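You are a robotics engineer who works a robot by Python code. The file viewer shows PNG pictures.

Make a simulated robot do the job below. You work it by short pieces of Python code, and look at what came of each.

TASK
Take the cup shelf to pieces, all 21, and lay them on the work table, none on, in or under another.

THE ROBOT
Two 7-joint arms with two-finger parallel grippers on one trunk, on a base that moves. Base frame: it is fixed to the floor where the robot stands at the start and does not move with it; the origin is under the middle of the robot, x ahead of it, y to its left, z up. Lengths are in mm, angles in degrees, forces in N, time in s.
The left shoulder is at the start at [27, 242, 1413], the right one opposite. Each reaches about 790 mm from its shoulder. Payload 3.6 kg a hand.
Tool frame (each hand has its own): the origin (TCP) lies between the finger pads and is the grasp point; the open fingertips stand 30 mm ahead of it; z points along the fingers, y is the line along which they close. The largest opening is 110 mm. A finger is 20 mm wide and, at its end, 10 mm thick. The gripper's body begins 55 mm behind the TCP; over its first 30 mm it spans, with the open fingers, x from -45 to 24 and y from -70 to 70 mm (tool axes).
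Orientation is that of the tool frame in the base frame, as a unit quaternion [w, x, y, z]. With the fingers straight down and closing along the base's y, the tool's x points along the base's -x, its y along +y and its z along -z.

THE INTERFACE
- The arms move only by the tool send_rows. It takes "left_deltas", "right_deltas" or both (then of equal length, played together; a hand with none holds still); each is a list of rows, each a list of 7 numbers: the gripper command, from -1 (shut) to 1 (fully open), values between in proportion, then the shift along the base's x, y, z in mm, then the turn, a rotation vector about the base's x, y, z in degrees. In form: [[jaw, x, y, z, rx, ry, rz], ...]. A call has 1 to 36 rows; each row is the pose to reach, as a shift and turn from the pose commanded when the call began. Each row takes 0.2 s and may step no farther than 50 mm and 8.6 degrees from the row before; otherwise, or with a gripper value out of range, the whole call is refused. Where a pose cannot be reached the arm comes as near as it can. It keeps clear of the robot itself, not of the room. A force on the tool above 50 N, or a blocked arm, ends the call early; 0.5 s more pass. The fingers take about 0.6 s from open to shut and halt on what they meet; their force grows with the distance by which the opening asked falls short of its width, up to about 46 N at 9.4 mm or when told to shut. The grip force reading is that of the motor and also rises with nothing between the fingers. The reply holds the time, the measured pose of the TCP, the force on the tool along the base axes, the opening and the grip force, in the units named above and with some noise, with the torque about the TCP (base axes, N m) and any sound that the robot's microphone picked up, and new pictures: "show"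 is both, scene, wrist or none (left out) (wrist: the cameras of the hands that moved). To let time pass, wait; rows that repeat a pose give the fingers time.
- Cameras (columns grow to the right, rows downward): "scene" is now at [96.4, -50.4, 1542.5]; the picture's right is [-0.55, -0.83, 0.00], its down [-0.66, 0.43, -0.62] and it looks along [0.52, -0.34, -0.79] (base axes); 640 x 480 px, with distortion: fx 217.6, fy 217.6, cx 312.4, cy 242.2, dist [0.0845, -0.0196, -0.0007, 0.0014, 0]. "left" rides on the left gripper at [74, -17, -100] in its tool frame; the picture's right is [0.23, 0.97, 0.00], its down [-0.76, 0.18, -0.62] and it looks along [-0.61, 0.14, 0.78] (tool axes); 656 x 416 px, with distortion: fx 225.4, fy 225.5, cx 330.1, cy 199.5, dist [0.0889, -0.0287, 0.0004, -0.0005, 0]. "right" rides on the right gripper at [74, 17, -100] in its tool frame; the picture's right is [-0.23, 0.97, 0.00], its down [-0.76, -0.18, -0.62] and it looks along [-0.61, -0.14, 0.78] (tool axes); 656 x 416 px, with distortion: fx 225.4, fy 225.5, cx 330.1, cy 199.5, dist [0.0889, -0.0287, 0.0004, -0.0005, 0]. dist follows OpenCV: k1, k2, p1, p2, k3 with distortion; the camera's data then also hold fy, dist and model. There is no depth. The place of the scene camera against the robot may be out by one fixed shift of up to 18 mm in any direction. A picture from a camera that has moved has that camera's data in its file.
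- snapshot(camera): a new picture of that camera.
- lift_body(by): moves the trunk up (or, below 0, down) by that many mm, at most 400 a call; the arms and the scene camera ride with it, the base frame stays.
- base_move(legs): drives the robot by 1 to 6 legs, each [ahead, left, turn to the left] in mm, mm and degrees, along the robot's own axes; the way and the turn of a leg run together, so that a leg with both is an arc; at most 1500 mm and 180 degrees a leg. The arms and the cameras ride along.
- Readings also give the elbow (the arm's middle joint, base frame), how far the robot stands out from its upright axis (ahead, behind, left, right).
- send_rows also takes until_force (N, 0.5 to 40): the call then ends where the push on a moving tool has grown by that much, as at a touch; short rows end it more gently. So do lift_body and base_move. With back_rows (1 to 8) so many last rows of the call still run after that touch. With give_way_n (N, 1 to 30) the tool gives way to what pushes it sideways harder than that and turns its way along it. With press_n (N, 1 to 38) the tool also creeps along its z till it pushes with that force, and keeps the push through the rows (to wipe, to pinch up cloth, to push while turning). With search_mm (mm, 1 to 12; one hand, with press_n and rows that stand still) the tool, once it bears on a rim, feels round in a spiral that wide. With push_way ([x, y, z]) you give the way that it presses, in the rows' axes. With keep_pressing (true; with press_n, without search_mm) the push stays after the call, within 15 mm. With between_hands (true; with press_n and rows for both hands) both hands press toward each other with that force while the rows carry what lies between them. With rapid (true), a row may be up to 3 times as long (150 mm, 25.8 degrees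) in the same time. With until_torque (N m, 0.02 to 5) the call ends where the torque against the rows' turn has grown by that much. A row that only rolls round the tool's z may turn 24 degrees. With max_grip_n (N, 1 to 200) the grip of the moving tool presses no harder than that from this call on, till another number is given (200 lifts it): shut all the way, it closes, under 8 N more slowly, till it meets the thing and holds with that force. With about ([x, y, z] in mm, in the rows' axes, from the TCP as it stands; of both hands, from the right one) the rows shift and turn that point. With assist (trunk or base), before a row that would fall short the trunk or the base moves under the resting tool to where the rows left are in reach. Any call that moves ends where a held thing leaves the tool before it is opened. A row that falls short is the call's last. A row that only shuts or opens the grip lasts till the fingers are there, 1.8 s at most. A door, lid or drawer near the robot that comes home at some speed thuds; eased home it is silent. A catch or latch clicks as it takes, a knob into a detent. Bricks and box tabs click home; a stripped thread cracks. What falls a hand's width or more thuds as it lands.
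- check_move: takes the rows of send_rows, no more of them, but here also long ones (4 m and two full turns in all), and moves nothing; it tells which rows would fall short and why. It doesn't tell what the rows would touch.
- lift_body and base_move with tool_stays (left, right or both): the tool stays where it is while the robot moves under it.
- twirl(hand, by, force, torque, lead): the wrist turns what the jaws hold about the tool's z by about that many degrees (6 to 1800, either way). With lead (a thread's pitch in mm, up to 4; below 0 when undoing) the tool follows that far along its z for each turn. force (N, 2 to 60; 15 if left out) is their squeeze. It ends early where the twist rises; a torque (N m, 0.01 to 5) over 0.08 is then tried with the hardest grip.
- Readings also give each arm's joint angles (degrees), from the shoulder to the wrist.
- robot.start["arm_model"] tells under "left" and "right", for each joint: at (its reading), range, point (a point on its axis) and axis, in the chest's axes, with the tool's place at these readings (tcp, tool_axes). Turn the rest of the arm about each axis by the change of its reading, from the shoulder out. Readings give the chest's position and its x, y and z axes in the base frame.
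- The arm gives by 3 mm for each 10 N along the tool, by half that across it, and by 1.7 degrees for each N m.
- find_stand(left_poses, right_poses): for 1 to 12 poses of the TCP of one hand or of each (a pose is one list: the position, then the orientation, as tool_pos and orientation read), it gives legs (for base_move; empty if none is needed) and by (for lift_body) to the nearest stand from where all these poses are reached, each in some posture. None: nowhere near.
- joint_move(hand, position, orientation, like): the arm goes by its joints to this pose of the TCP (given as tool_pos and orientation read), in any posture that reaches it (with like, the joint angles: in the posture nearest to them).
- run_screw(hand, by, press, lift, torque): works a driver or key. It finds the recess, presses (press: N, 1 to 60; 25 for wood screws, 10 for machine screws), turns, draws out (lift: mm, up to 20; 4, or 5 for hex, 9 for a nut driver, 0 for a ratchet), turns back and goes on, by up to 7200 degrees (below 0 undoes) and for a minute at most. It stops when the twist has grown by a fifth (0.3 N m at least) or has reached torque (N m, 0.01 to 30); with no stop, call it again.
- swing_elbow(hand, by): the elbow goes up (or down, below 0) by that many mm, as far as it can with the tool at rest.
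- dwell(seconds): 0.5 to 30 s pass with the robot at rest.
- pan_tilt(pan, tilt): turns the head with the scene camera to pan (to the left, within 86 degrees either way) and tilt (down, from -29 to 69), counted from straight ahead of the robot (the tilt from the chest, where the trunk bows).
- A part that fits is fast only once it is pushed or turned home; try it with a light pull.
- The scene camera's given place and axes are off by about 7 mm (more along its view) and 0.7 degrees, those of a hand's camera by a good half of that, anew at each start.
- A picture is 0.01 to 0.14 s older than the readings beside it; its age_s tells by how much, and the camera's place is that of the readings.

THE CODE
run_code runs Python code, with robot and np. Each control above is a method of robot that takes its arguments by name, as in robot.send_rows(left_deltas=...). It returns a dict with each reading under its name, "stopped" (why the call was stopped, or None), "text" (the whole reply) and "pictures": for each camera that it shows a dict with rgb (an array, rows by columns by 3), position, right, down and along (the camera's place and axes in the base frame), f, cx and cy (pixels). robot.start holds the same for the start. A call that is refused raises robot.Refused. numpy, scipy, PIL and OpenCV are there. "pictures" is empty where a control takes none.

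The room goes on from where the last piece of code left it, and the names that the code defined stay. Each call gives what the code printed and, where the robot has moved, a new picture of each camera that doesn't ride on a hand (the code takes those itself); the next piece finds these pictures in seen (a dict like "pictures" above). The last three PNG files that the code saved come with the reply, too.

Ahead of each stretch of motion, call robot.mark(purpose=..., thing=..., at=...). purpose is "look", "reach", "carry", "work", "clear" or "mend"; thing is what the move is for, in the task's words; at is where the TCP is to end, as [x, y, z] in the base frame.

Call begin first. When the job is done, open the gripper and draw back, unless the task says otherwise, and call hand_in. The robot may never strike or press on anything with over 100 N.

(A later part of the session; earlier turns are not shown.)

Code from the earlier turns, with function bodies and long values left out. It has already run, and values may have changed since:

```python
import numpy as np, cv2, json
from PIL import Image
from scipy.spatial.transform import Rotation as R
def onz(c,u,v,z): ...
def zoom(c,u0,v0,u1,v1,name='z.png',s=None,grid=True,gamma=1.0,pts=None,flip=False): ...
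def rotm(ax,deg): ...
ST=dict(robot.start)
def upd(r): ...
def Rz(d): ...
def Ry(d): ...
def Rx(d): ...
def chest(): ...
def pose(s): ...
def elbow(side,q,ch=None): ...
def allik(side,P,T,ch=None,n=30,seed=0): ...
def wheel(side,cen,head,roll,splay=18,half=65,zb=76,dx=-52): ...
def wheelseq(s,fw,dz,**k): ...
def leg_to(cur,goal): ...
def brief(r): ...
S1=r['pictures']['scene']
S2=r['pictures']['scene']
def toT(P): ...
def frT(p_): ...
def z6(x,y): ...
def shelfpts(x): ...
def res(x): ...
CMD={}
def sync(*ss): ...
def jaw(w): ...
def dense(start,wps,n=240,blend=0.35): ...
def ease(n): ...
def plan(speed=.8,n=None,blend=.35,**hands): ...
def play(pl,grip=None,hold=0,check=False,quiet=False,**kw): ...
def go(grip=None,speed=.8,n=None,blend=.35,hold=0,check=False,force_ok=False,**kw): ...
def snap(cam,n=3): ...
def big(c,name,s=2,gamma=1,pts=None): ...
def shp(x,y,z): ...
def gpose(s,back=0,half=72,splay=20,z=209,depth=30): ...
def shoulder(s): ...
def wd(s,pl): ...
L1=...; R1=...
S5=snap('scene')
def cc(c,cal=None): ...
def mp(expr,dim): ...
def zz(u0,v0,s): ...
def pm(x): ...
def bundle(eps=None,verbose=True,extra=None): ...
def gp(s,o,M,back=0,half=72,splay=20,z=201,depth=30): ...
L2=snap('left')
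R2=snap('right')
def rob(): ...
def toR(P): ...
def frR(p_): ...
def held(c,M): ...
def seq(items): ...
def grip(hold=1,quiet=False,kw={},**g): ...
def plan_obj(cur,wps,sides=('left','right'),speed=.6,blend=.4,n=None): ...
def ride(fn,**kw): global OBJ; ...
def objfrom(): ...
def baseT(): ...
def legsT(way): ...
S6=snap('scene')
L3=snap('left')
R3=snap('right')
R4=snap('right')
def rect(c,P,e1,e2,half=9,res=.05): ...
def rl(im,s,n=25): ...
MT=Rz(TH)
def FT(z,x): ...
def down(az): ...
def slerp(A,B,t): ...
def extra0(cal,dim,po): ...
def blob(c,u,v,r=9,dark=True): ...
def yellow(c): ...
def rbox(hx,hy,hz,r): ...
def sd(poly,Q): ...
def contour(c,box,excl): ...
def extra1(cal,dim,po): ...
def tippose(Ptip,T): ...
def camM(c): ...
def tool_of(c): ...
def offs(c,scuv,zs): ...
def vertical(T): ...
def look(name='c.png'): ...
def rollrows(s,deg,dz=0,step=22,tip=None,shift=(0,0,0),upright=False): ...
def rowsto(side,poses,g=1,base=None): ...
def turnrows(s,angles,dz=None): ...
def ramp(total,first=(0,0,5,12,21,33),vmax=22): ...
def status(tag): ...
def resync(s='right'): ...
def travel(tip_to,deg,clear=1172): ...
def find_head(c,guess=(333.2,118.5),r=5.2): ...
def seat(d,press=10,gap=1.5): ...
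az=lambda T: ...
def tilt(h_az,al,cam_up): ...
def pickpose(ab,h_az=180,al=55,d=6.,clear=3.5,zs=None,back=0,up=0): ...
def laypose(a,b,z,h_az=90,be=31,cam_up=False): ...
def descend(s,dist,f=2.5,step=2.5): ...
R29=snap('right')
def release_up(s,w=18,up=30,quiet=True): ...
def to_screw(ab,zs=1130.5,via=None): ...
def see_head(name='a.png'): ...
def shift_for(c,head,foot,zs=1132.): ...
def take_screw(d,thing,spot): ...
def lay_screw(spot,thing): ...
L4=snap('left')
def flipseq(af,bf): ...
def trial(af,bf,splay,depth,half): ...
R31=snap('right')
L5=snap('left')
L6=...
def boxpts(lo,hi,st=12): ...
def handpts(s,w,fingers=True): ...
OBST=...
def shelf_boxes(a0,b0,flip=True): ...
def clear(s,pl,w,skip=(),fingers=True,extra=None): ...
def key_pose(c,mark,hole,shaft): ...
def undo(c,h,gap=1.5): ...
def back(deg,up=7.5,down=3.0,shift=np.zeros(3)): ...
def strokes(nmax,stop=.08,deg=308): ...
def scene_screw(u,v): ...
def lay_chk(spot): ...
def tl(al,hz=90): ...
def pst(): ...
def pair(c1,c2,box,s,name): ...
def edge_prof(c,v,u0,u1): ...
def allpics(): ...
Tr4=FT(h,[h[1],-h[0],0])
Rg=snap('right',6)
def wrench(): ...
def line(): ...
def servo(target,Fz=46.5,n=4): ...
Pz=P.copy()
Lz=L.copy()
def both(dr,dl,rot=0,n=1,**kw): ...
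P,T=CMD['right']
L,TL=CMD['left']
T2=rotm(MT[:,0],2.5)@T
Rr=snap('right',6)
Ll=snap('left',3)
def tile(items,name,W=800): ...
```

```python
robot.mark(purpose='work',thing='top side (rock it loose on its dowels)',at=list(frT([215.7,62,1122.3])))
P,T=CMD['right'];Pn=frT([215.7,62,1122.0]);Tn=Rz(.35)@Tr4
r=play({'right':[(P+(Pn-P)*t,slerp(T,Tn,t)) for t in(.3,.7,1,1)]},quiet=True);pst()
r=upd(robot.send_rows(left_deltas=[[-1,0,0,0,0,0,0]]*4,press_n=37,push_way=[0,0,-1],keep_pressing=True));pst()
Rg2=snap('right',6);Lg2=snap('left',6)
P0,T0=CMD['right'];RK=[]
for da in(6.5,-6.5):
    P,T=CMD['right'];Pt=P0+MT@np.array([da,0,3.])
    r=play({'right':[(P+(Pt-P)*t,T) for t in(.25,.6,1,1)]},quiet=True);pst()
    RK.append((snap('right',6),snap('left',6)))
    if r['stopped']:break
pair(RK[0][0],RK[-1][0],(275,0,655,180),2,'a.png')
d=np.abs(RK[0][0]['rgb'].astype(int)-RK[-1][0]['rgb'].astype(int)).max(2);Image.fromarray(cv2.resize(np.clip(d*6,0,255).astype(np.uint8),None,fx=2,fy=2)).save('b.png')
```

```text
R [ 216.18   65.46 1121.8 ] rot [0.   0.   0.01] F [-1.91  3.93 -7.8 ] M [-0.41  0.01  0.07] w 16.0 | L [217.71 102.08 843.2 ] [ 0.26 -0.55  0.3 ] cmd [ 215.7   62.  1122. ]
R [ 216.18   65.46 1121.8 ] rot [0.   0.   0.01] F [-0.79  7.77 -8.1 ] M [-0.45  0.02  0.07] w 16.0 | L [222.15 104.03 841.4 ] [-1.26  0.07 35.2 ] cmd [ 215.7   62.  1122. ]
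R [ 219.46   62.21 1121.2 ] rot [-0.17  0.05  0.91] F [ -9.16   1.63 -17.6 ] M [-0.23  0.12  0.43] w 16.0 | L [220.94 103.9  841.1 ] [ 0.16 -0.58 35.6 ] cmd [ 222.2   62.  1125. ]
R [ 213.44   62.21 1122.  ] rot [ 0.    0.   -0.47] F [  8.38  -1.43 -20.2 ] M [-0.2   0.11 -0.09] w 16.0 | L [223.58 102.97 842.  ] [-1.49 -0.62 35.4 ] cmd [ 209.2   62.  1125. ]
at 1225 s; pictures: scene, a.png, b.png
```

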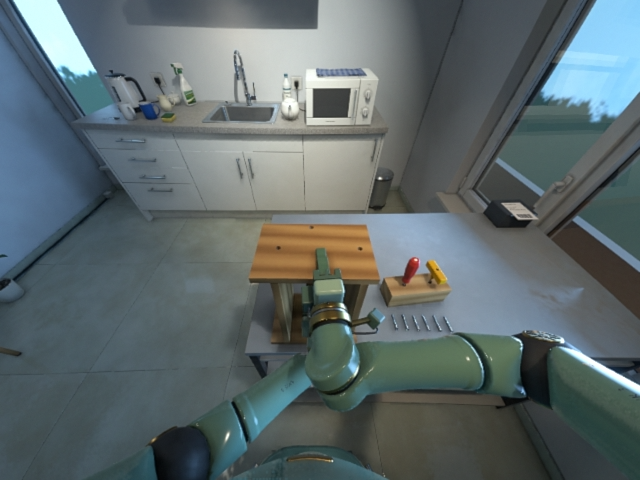

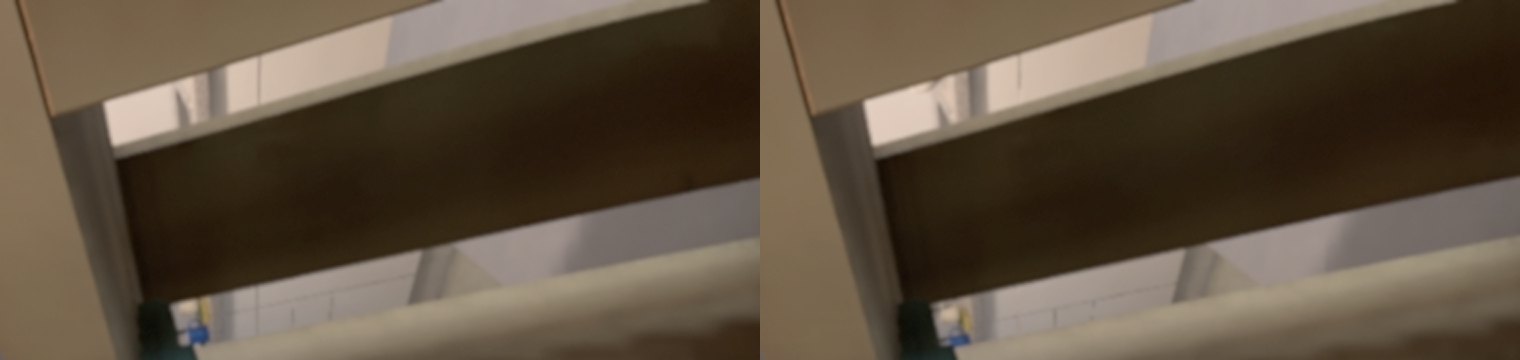

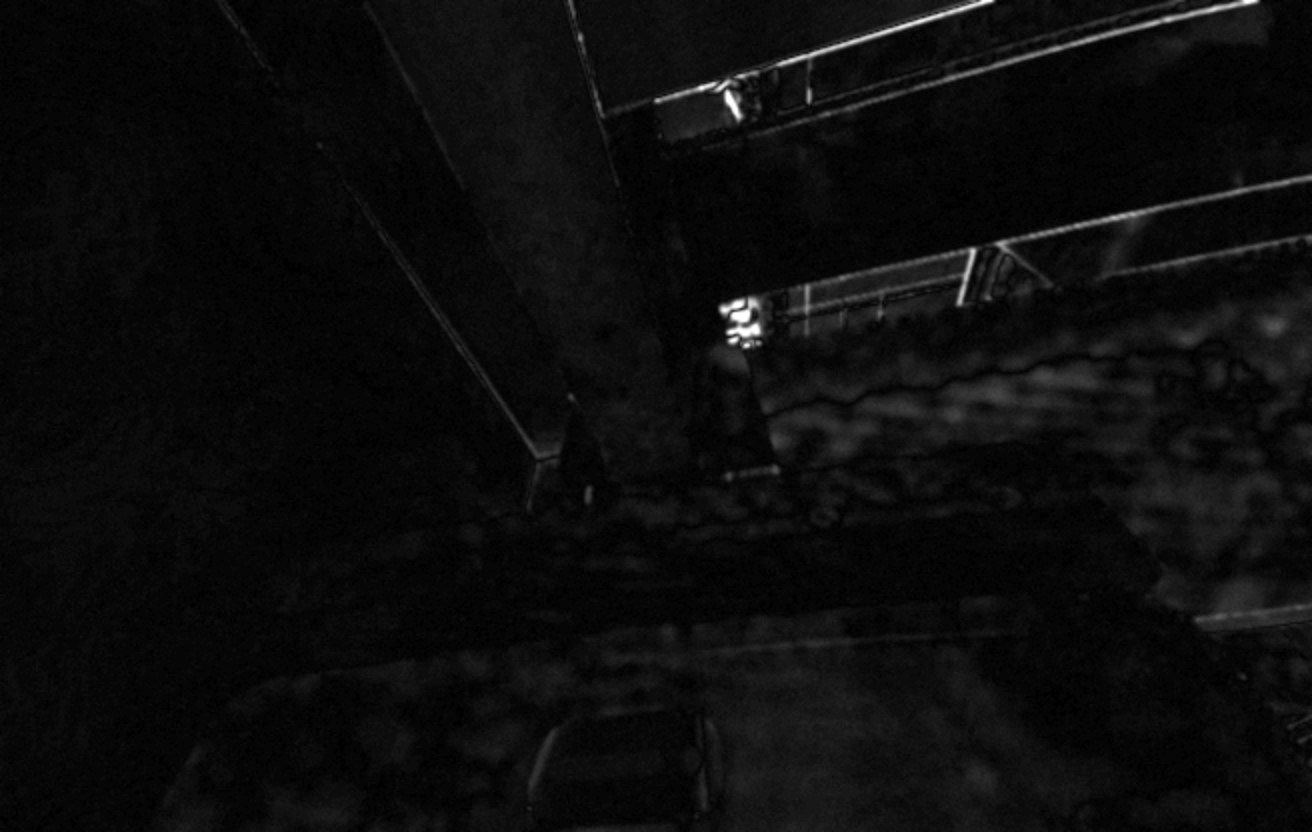

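```python
robot.mark(purpose='clear',thing='lower side (left hand lets go)',at=list(pose('left')[0]+[0,0,20]-MT[:,1]*120))
P,T=CMD['right'];Pn=frT([216,63,1121.0]);L,TL=CMD['left']
r=play({'right':[(P+(Pn-P)*t,T) for t in(.4,.8,1,1,1)],'left':[(L+[0,0,z],TL) for z in(3,10,19,28,33)]},quiet=True);pst()
sync('left');print(clear('left',[(CMD['left'][0]-MT[:,1]*d,CMD['left'][1]) for d in range(0,130,10)],0))
r=ride(robot.base_move,legs=[[-125,0,0]],tool_stays='right');pst();print(baseT())
S=snap('scene',4);zoom(cc(S),240,180,420,340,'a.png',gamma=.7,s=6)
```

```text
R [ 215.79   63.48 1122.  ] rot [-0.08 -0.01  0.18] F [-2.79 -1.91 -6.5 ] M [-0.55 -0.03 -0.07] w 16.0 | L [219.82 101.94 858.1 ] [ 0.35 -0.53 -0.1 ] cmd [ 216.   63. 1121.]
{'board2': (12, 0), 'lowside': (14, 0), 'board1': (28, 0), 'table': (31, 12), 'rail': (36, 0)}
t=1230.2 stopped=None
L p=[562.8, -803.8, 858.7] F=[0.2, 1.1, -0.4] M=[0.02, -0.04, 0.03] w=0.1 g=33.6 q=[20, -4, -58, 69, -19, -66, 93]
R p=[581.8, -717.7, 1121.6] F=[0.9, 2.8, -0.2] M=[-0.53, 0.13, 0.22] w=16.0 g=46.0 q=[59, 20, -90, 99, -8, -90, 33]
stops so far: 3, the hardest at 53 N
[409.9, -1242.2, 74.5] [414.9, -1222.3, 1339.3] [580.0, 305.0, 303.0, 376.0]
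R [ 215.59   63.84 1121.6 ] rot [0.08 0.01 0.5 ] F [ 0.12  2.94 -0.2 ] M [-0.55 -0.02  0.22] w 16.0 | L [220.13 -24.21 858.7 ] [-0.1   1.11 -0.4 ] cmd [ 216.   63. 1121.]
[np.float64(189.14293920062235), np.float64(-487.47451066753194), np.float64(89.77099561048401)]
at 1230 s; pictures: scene, a.png
```

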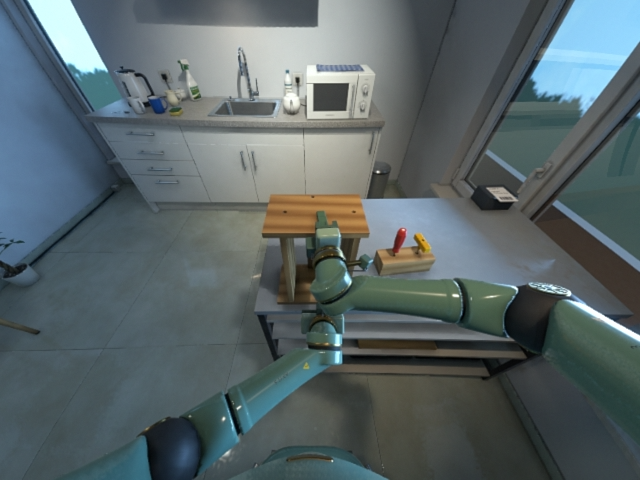

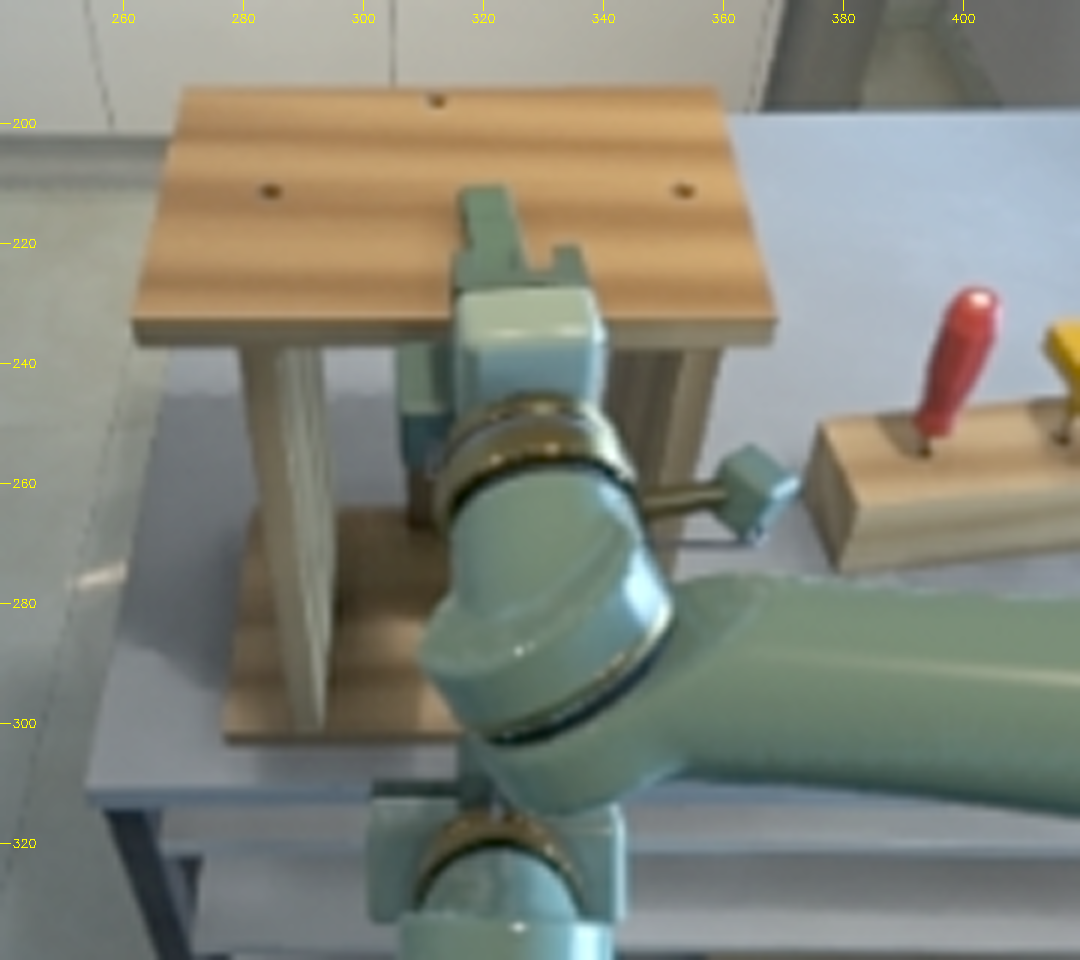

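```python
k=cc(S);f=zz(240,180,6)
for nm,(x,y),z in [('FL',(133,319),1131),('FR',(777,320),1131),('BR',(716,88),1131),('BL',(184,87),1131),('lowFL',(223,734),817.5)]: print(nm,toT(onz(k,*f(x,y),z)))
def hor(az_,sg):
    h=np.array([np.cos(np.radians(az_)),np.sin(np.radians(az_)),0]);return FT(h,np.array([h[1],-h[0],0])*sg)
P,T=CMD['right'];L,TL=CMD['left'];TLg=hor(88,-1);PLpre=frT([88,-26,900])
wl=[(frT([160,-36,885]),slerp(TL,TLg,.5)),(PLpre,TLg)];wr=[(P+[0,0,100],rotm(MT[:,0],.6)@T)]
pl=plan(left=wl,right=wr,speed=.55);t=play(pl,check=True);print(len(pl['left']),t,clear('left',pl['left'],44))
assert 'short' not in t
robot.mark(purpose='carry',thing='cup shelf (stand it on its feet)',at=list(frT([368,63,911])))
r=play(pl,grip={'left':jaw(44)},hold=1);pst()
Ll=snap('left',4);big(cc(Ll),'b.png',gamma=.6)
```

```text
FL [  68.23   17.69 1131.  ]
FR [ 316.96   18.56 1131.  ]
BR [ 316.44  177.19 1131.  ]
BL [  66.68  176.35 1131.  ]
lowFL [ 68.42  15.37 817.5 ]
26 every row is in reach {'board1': (20, 18), 'table': (32, 0), 'lowside': (33, 0)}
t=1236.7 stopped=None
L p=[435.1, -770.4, 900.5] F=[-0.9, -0.3, 0.2] M=[-0.03, -0.02, 0.02] w=44.1 g=0.1 q=[28, 21, -86, 75, -47, -83, 56]
R p=[582.1, -715.5, 1219.8] F=[0.9, 0.7, -21.9] M=[-0.97, -0.01, -0.01] w=16.0 g=45.8 q=[65, 21, -82, 109, 5, -95, 22]
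left joints allow a turn about the tool's z of: [270.0, -120.0]
right joints allow a turn about the tool's z of: [180.0, -260.0]
stops so far: 3, the hardest at 53 N
R [ 215.29   66.04 1219.8 ] rot [-0.53 -0.26  0.02] F [  0.68   0.91 -21.9 ] M [-0.93 -0.27 -0.01] w 16.0 | L [ 88.15 -25.92 900.5 ] [-0.79 -0.53  0.2 ] cmd [ 216.   63. 1221.]
at 1237 s; pictures: scene, b.png
```

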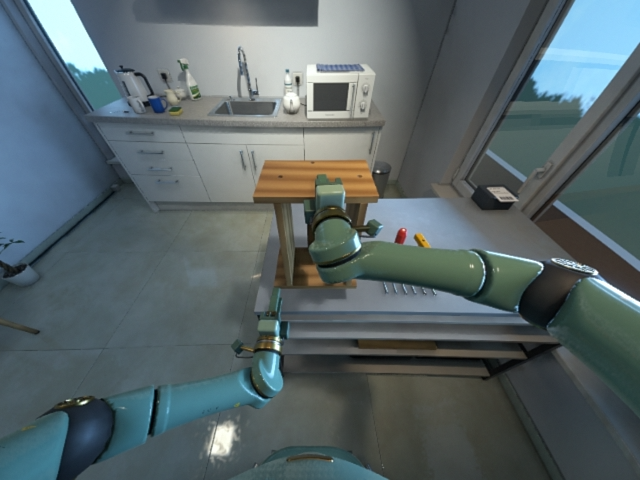

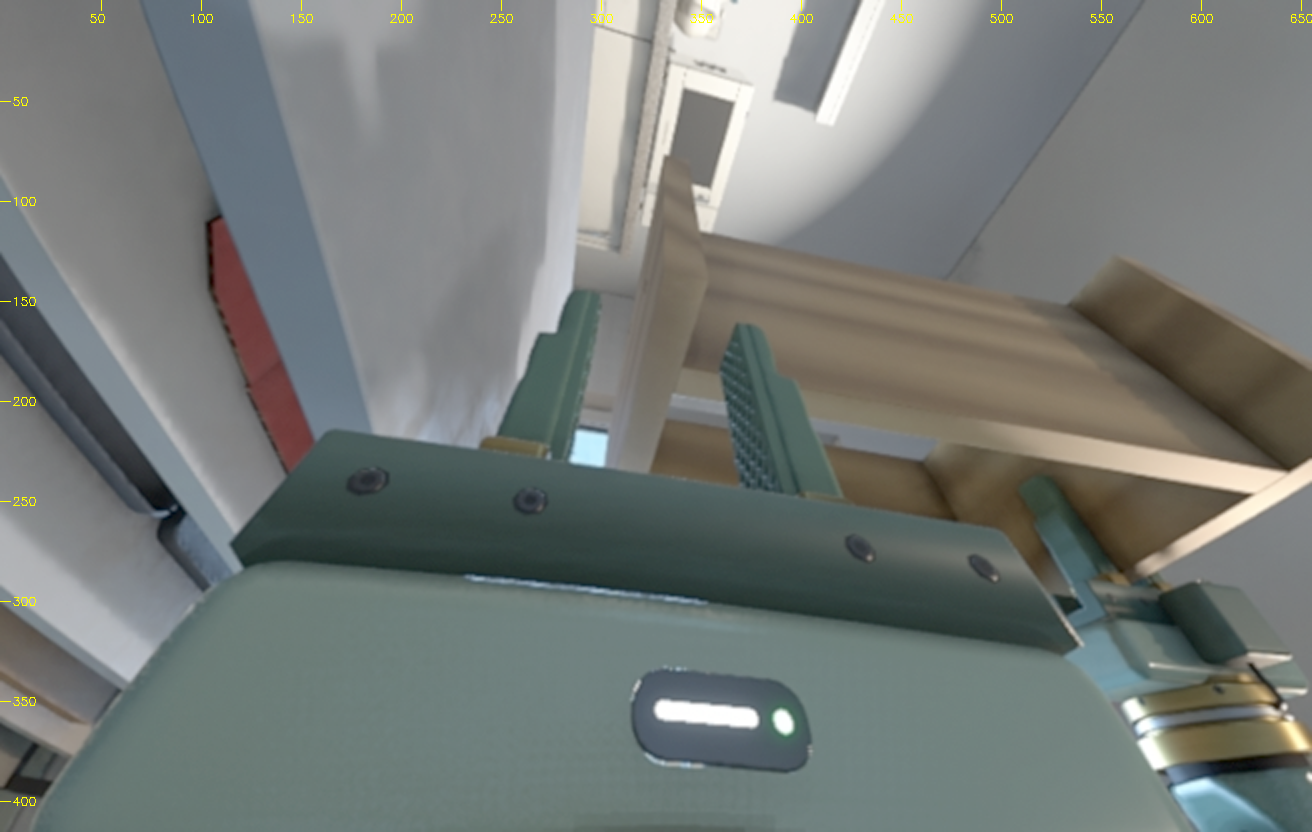

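```python
k=cc(Ll);zoom(k,290,60,390,250,'a.png',gamma=.7,s=6,pts=[frT([a_,b_,z_]) for a_ in(75,) for b_ in(17,175) for z_ in(899,915)]+[frT([113,17,915]),frT([129,17,915])])
print(toT(tool_of(Ll)[0]))
```

```text
[ 90.42 -27.21 899.84]
at 1237 s; pictures: a.png
```

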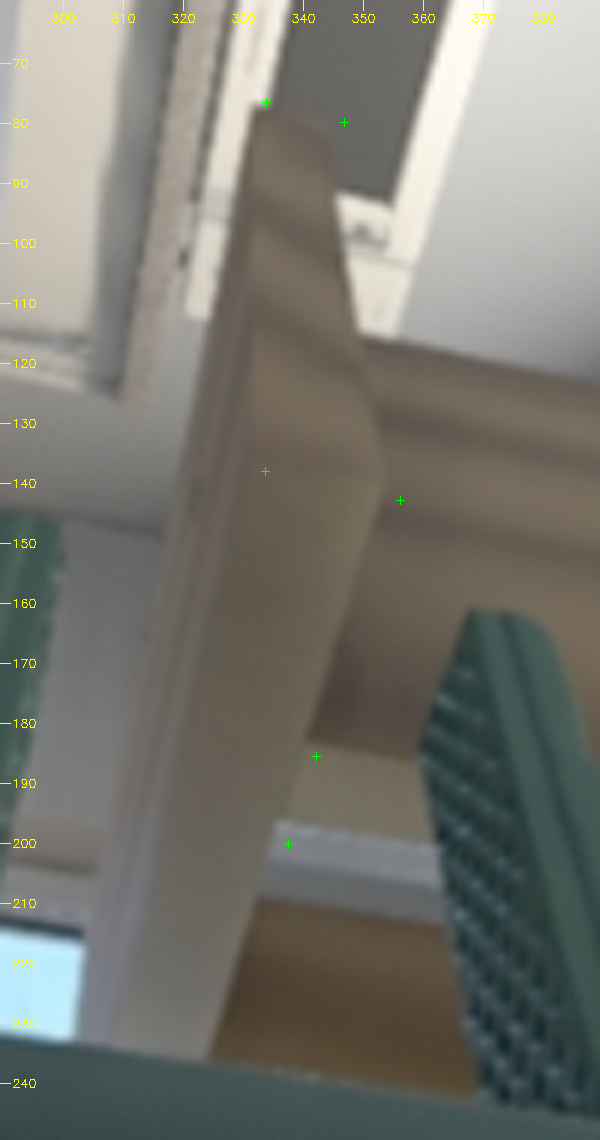

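```python
robot.mark(purpose='reach',thing='lower side of the cup shelf',at=list(frT([88,55,905.3])))
TLg=rotm(MT[:,0],-.4)@hor(88,-1)
r=go(left=[(frT([88,10,905.5]),TLg),(frT([88.5,55,905.2]),TLg)],speed=.5,grip={'left':jaw(30)},quiet=True)
r=grip(left=-1,quiet=True);pst();print(ST['left_gripper_width'],ST['left_torque'])
Pm,Tm=pose('right');CMD['right']=(CMD['right'][0],CMD['right'][1])
c0=frT([198.5,96.5,1062.5]);M0=rotm(MT[:,0],-.45)@rotm(MT[:,1],-.2)@MT
def Mb(t): return rotm(MT[:,1],t)@MT
wps=[(frT([203,99,1048]),Mb(45)),(frT([210,101,975]),Mb(80)),(frT([211,101,936]),Mb(90))]
pl=plan_obj((c0,M0),wps,speed=.55);n=len(pl['left'])
print(n,play(pl,check=True))
po=plan(speed=.55,blend=.4,obj=wps)['obj']
cor=np.array([[x,y,z] for x in(-125.5,125.5) for y in(-80,80) for z in(-165.5,165.5)])
for i,(c_,M_) in enumerate(po):
    Q=np.array([toT(c_+M_@v) for v in cor]);
    if i%3==0 or i==n-1: print(i,Q[:,2].min().round(0),Q[:,0].min().round(0),Q[:,0].max().round(0),toT(pl['left'][i][0]).round(0),toT(pl['right'][i][0]).round(0))
sk=('lowside','topside','board1','board2','rail')
print(clear('left',pl['left'],16,skip=sk),clear('right',pl['right'],16,skip=sk))
```

```text
R [ 215.77   66.18 1221.  ] rot [-0.11  0.15  0.5 ] F [  0.85  -0.08 -18.8 ] M [-1.27 -0.15  0.03] w 16.0 | L [ 86.87  54.42 906.3 ] [-1.03  0.34 -0.3 ] cmd [ 216.   63. 1221.]
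15.8 [0.2, -0.08, 0.08]
24 every row is in reach
0 896.0 72.0 325.0 [ 87.  55. 906.] [ 217.   63. 1221.]
3 879.0 53.0 346.0 [ 69.  56. 919.] [ 238.   63. 1215.]
6 855.0 23.0 378.0 [ 40.  57. 950.] [ 275.   64. 1196.]
9 843.0 4.0 400.0 [ 21.  58. 987.] [ 309.   64. 1169.]
12 833.0 -3.0 411.0 [  13.   59. 1018.] [ 336.   65. 1124.]
15 823.0 3.0 411.0 [  17.   60. 1038.] [ 357.   65. 1063.]
18 822.0 21.0 398.0 [  32.   61. 1054.] [368.  66. 995.]
21 813.0 41.0 380.0 [  50.   61. 1049.] [369.  66. 931.]
23 810.0 45.0 377.0 [  54.   61. 1047.] [369.  66. 918.]
{} {'table': (25, 23)}
at 1240 s; pictures: scene
```

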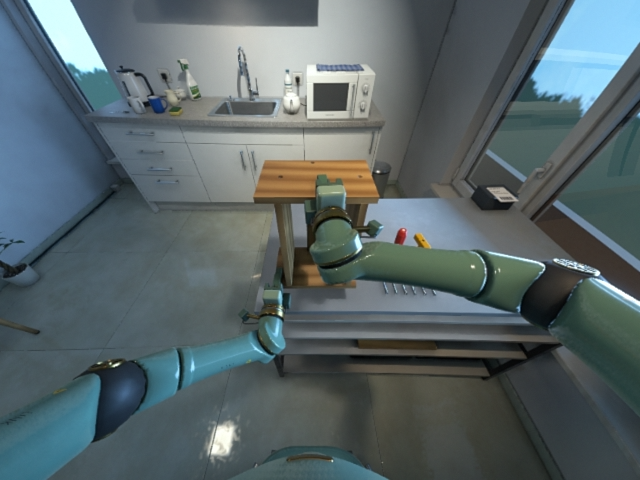

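```python
robot.mark(purpose='carry',thing='cup shelf (stand it on its feet)',at=list(frT([369,66,909])))
r=play(pl);
def pst2():
    for s in('left','right'):
        P,T=pose(s);print(s[0].upper(),toT(P).round(1),'cmd',toT(CMD[s][0]).round(1),'dR',(np.degrees(R.from_matrix(T@CMD[s][1].T).as_rotvec())@MT).round(1),'F',(np.array(ST[s+'_force'])@MT).round(1),'M',(np.array(ST[s+'_torque'])@MT).round(2),'w',ST[s+'_gripper_width'])
pst2()
if not r['stopped']:
    r=play({s:[(CMD[s][0]-[0,0,z],CMD[s][1]) for z in(2.5,5,7.5,10,12,14)] for s in('left','right')},until_force=8,quiet=True);print(r['stopped']);pst2()
Rr=snap('right',4);big(cc(Rr),'a.png',gamma=.6)
Ll=snap('left',4);big(cc(Ll),'b.png',gamma=.6)
```

```text
t=1245.6 stopped=None
L p=[425.9, -677.6, 1046.4] F=[3.9, 1.9, -10.5] M=[-0.83, -0.22, 0.1] w=15.8 g=46.2 q=[59, 32, -100, 99, -10, -90, -42]
R p=[730.3, -753.5, 919.0] F=[-4.4, -2.2, -12.2] M=[-0.11, -0.54, 0.76] w=16.0 g=46.3 q=[32, 20, -74, 58, -65, -70, 157]
left joints allow a turn about the tool's z of: [170.0, -290.0]
right joints allow a turn about the tool's z of: [20.0, -360.0]
stops so far: 3, the hardest at 53 N
L [  54.6   61.1 1046.4] cmd [  53.8   60.7 1046.5] dR [-2.  -0.3  0.3] F [  3.3   2.9 -10.5] M [-0.74 -0.43  0.1 ] w 15.8
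R [368.3  68.8 919. ] cmd [369.2  66.3 917.9] dR [ 1.8 -0.3  1.2] F [ -3.7  -3.3 -12.2] M [ 0.04 -0.55  0.76] w 16.0
stopped in row 6 (left hand): the force on the tool changed by as much as was asked; the commanded pose now lies on the row's line, as far along as the tool got
L [  55.7   61.9 1039.5] cmd [  55.7   61.9 1039.5] dR [0. 0. 0.] F [ 2.2  0.4 -5.4] M [-0.06 -0.24  0.11] w 15.8
R [368.1  67.8 911.5] cmd [368.1  67.8 911.5] dR [0. 0. 0.] F [ -3.1  -0.  -12.3] M [-0.48 -0.42 -0.05] w 16.0
at 1247 s; pictures: scene, a.png, b.png
```

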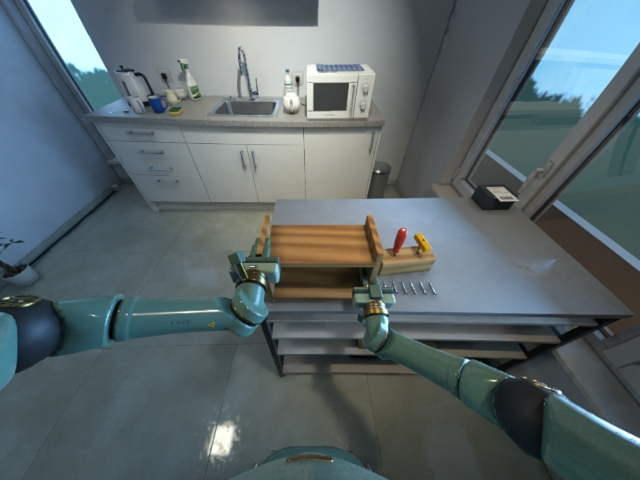

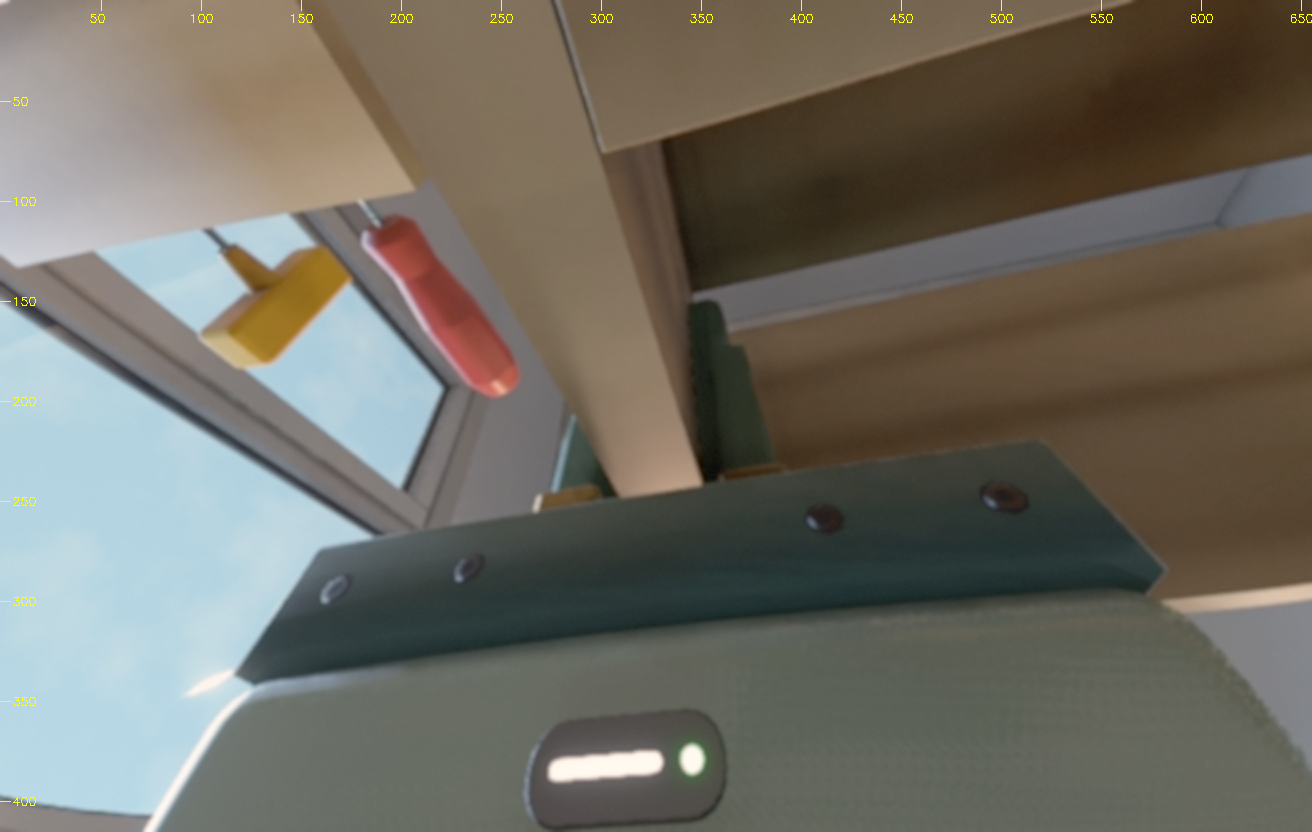

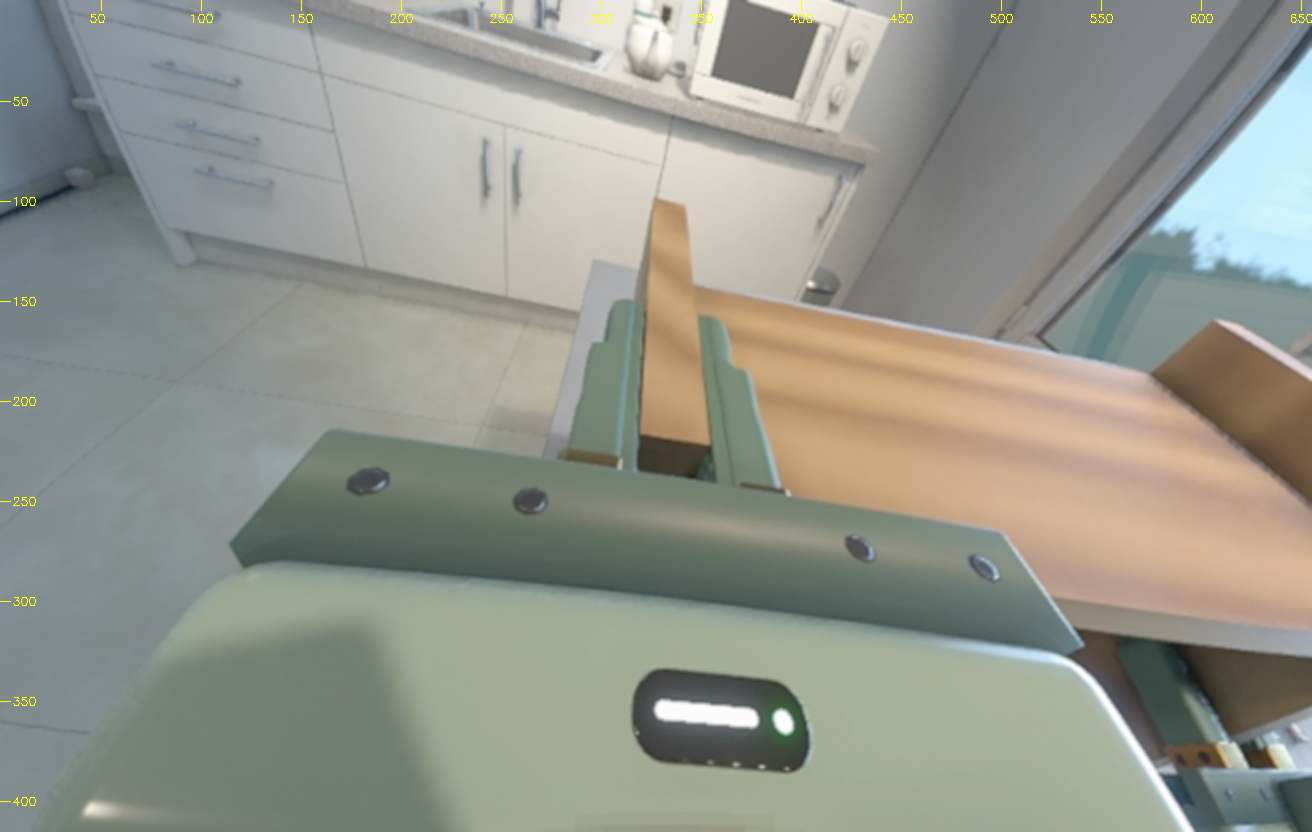

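```python
P,T=CMD['right'];L,TL=CMD['left']
r=play({'right':[(P+MT@np.array([0,-1.*t,-5*t]),rotm(MT[:,0],-1.5*t)@T) for t in(.4,.8,1,1)],'left':[(L+MT@np.array([0,-3.*t,-3*t]),rotm(MT[:,0],1.*t)@TL) for t in(.4,.8,1,1)]},quiet=True);pst2()
robot.mark(purpose='reach',thing='right side of the cup shelf (top corner)',at=list(frT([368.5,46,1036])))
r=grip(right=jaw(34),quiet=True);pst2()
S=snap('scene',4);zoom(cc(S),240,190,420,340,'a.png',gamma=.7,s=6)
def horv(az_,up):
    h=np.array([np.cos(np.radians(az_)),np.sin(np.radians(az_)),0]);return FT(h,[0,0,1. if up else -1.])
P,T=CMD['right'];TRg=horv(90,True)
wr=[(frT([368.5,-10,915]),T),(frT([375,-32,935]),hor(90,1)@Rz(60)),(frT([380,-38,985]),hor(90,1)),(frT([368.5,-24,1035]),TRg)]
OB0=dict(OBST)
for n_ in('lowside','topside','board1','board2','rail'): OBST.pop(n_,None)
OBST.update({'sideL':([46,22,801],[62.5,182,1052]),'sideR':([360,22,801],[376.5,182,1052]),'board1':([62,22,997],[360,182,1014]),'board2':([62,22,818],[360,182,835]),'rail':([62,165,881],[360,182,950])})
pl=plan(right=wr,speed=.85);print(len(pl['right']),play(pl,check=True),clear('right',pl['right'],34))
```

```text
L [  54.8   57.4 1038.9] cmd [  55.7   58.9 1036.5] dR [-0.3  0.2  0.1] F [2.1 2.3 0.2] M [-0.68 -0.02 -0.19] w 15.9
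R [368.   67.5 908.8] cmd [368.1  66.8 906.5] dR [2.  0.1 0.2] F [-1.4 -0.5 -7.3] M [ 0.4  -0.25  0.56] w 16.0
L [  54.6   57.  1038.9] cmd [  55.7   58.9 1036.5] dR [-0.1  0.   0.1] F [ 1.9  3.2 -0.8] M [-0.4  -0.13  0.11] w 15.8
R [368.1  67.7 909.3] cmd [368.1  66.8 906.5] dR [2.1 0.1 0.3] F [-0.4 -0.5 -0.6] M [ 0.01 -0.01  0.  ] w 34.0
34 every row is in reach {'sideR': (8, 4), 'table': (16, 0), 'board1': (19, 29), 'board2': (36, 0)}
at 1249 s; pictures: scene, a.png
```

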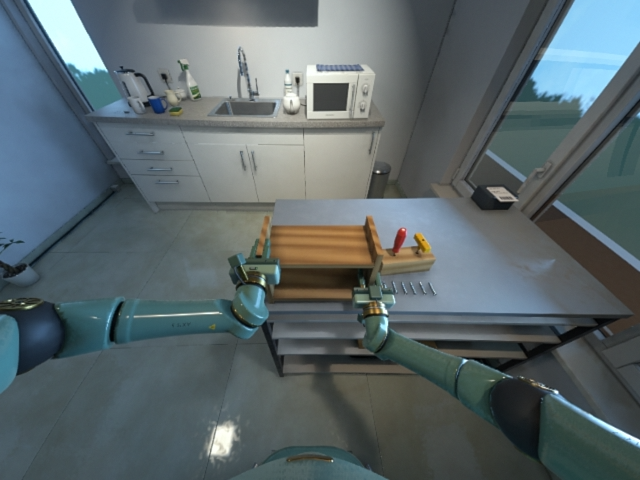

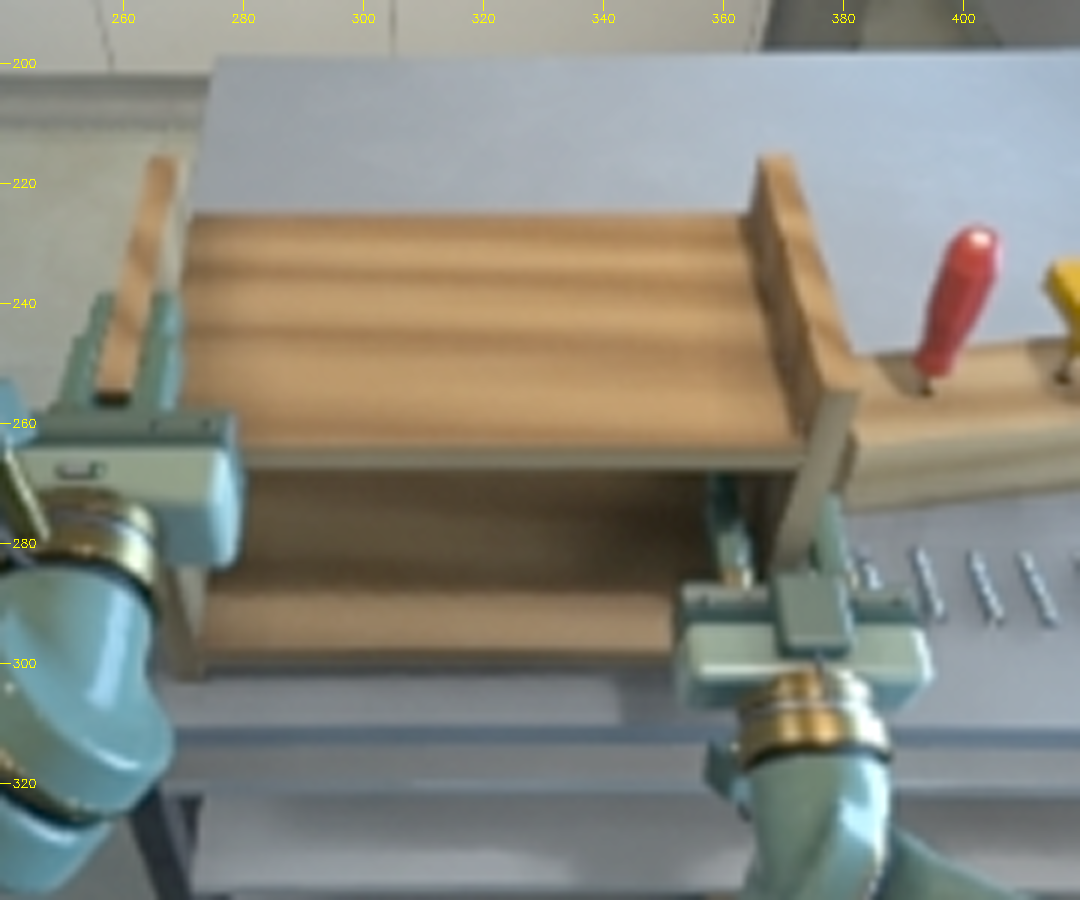

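```python
k=cc(S);f=zz(240,190,6)
for nm,(x,y),z in [('R-FL',(823,391),1053),('R-FR',(858,390),1053),('R-BR',(791,155),1053),('L-FL',(97,393),1053),('L-BL',(152,157),1053)]: print(nm,toT(onz(k,*f(x,y),z)))
r=play(pl,hold=1,quiet=True);pst2()
Rr=snap('right',4);big(cc(Rr),'a.png',gamma=.7,pts=[frT([a_,b_,1053]) for a_ in(360.2,376.5) for b_ in(22,180)])
```

```text
R-FL [ 351.32   19.21 1053.  ]
R-FR [ 366.22   19.9  1053.  ]
R-BR [ 367.55  179.55 1053.  ]
L-FL [  40.83   16.42 1053.  ]
L-BL [  39.88  176.17 1053.  ]
L [  54.5   56.9 1038.9] cmd [  55.7   58.9 1036.5] dR [-0.1  0.   0.1] F [ 2.9  3.2 -0.6] M [-0.38 -0.13  0.11] w 15.8
R [ 367.9  -26.8 1035.8] cmd [ 368.5  -24.  1035. ] dR [ 0.5  0.2 -0.1] F [ 0.6  0.5 -0.3] M [-0.03 -0.03 -0.02] w 34.0
at 1257 s; pictures: scene, a.png
```

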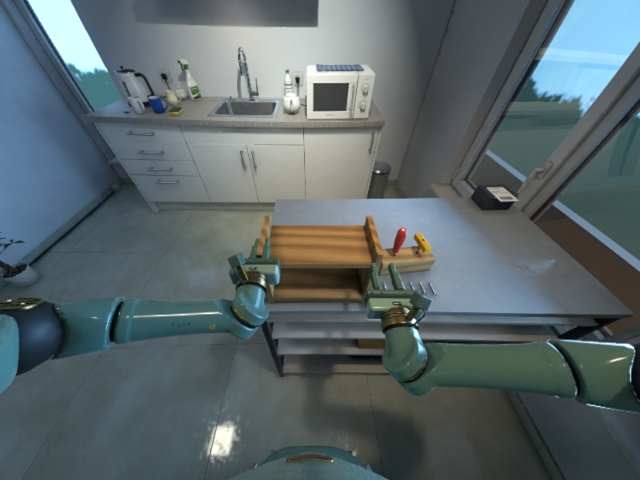

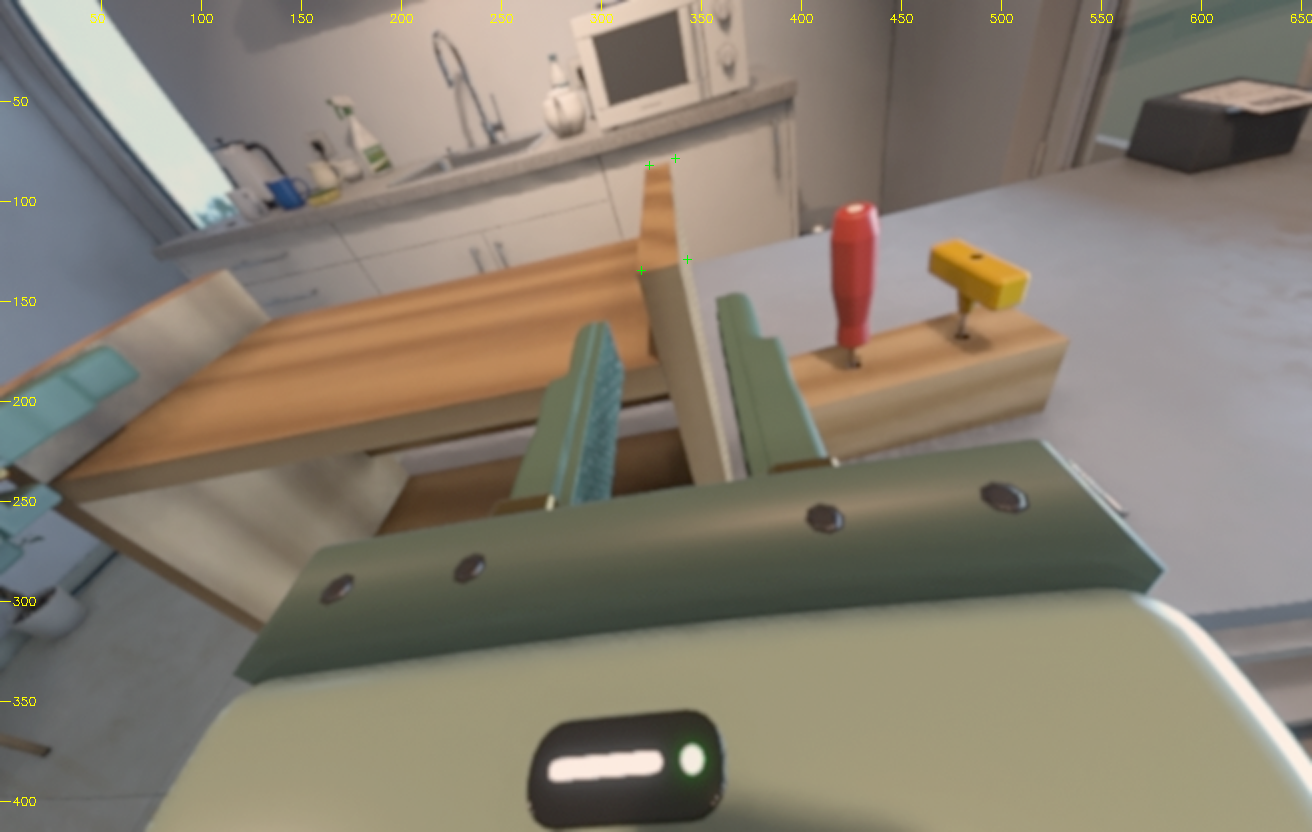

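```python
r=go(right=[(frT([366.8,46,1037]),TRg)],speed=.5,grip={'right':jaw(28)},quiet=True)
r=grip(right=-1,quiet=True);pst2()
Rg=snap('right',6);Lg=snap('left',6)
robot.mark(purpose='work',thing='sides of the cup shelf (pull them off the dowels)',at=list(CMD['right'][0]+MT[:,0]*20))
def apart(d,rot=0,yaw=0,rows=(.5,1,1)):
    P,T=CMD['right'];L,TL=CMD['left'];A=MT[:,0]
    r=play({'right':[(P+A*d*t,Rz(yaw*t)@rotm(MT[:,1],rot*t)@T) for t in rows],'left':[(L-A*d*t,Rz(-yaw*t)@rotm(MT[:,1],-rot*t)@TL) for t in rows]},quiet=True)
    FR=np.array(ST['right_force'])@MT;FL=np.array(ST['left_force'])@MT;gap=toT(pose('right')[0])[0]-toT(pose('left')[0])[0]
    print(r['clock'],'R',FR.round(1),(np.array(ST['right_torque'])@MT).round(2),'L',FL.round(1),(np.array(ST['left_torque'])@MT).round(2),'span',round(gap,1),r['stopped'])
    return r,max(np.linalg.norm(FR),np.linalg.norm(FL))
r,F=apart(8,rows=(.2,.45,.7,.9,1,1))
for i in range(9):
    F0=F
    if F>43.5 or r['stopped']: break
    r,F=apart(min(2.,(46-F)/7))
    if F<F0-6: break
pst2()
Rr=snap('right',4);big(cc(Rr),'a.png',gamma=.7)
Ll=snap('left',4);big(cc(Ll),'b.png',gamma=.7)
```

```text
L [  54.4   57.6 1038.8] cmd [  55.7   58.9 1036.5] dR [-0.   0.1  0.2] F [ 1.6  2.9 -1.1] M [-0.32 -0.1   0.11] w 15.8
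R [ 368.    41.1 1037.7] cmd [ 366.8   46.  1037. ] dR [ 0.6  0.1 -0. ] F [ 1.8  0.6 -0.1] M [0.08 0.04 0.05] w 15.9
1260.8 R [-19.1  -0.1   0.6] [ 0.09 -0.25 -0.08] L [19.9  2.6 -1. ] [-0.29  0.09  0.47] span 313.7 None
1261.5 R [-25.2   0.6  -0.3] [ 0.36 -0.24 -0.14] L [27.6  4.1 -2.9] [-0.23  0.09  0.66] span 314.5 None
1262.2 R [-30.2   1.4  -0.1] [ 0.05 -0.35 -0.47] L [31.5  1.9 -2.3] [-0.2   0.12  0.99] span 313.7 None
1263.0 R [-35.    1.2  -0.1] [-0.46 -0.44 -0.01] L [36.4  0.5 -2.3] [-0.4   0.19  0.67] span 314.0 None
1263.9 R [-40.    1.7  -0.6] [-0.2  -0.46 -0.24] L [42.3  1.3 -1.5] [-0.22  0.19  0.87] span 313.9 None
1264.6 R [-39.1  -0.2  -0.8] [-0.01 -0.35 -0.23] L [39.9  0.7 -4.2] [-0.1   0.14  0.8 ] span 314.0 None
1265.3 R [-43.1   1.5  -0.2] [-0.12 -0.38 -0.23] L [41.7  1.7 -3.6] [-0.08  0.13  0.86] span 314.9 None
1266.0 R [-43.    0.2  -0.8] [-0.06 -0.35 -0.26] L [43.3  1.6 -4.2] [-0.1   0.14  0.79] span 314.9 None
L [  52.6   54.1 1038.3] cmd [  38.5   58.9 1036.5] dR [ 0.  -0.2  0.2] F [43.3  1.6 -4.2] M [-0.1   0.14  0.79] w 15.8
R [ 367.6   40.  1037.3] cmd [ 383.9   46.  1037. ] dR [0.4 0.3 0.7] F [-43.    0.2  -0.8] M [-0.06 -0.35 -0.26] w 15.9
at 1266 s; pictures: scene, a.png, b.png
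```

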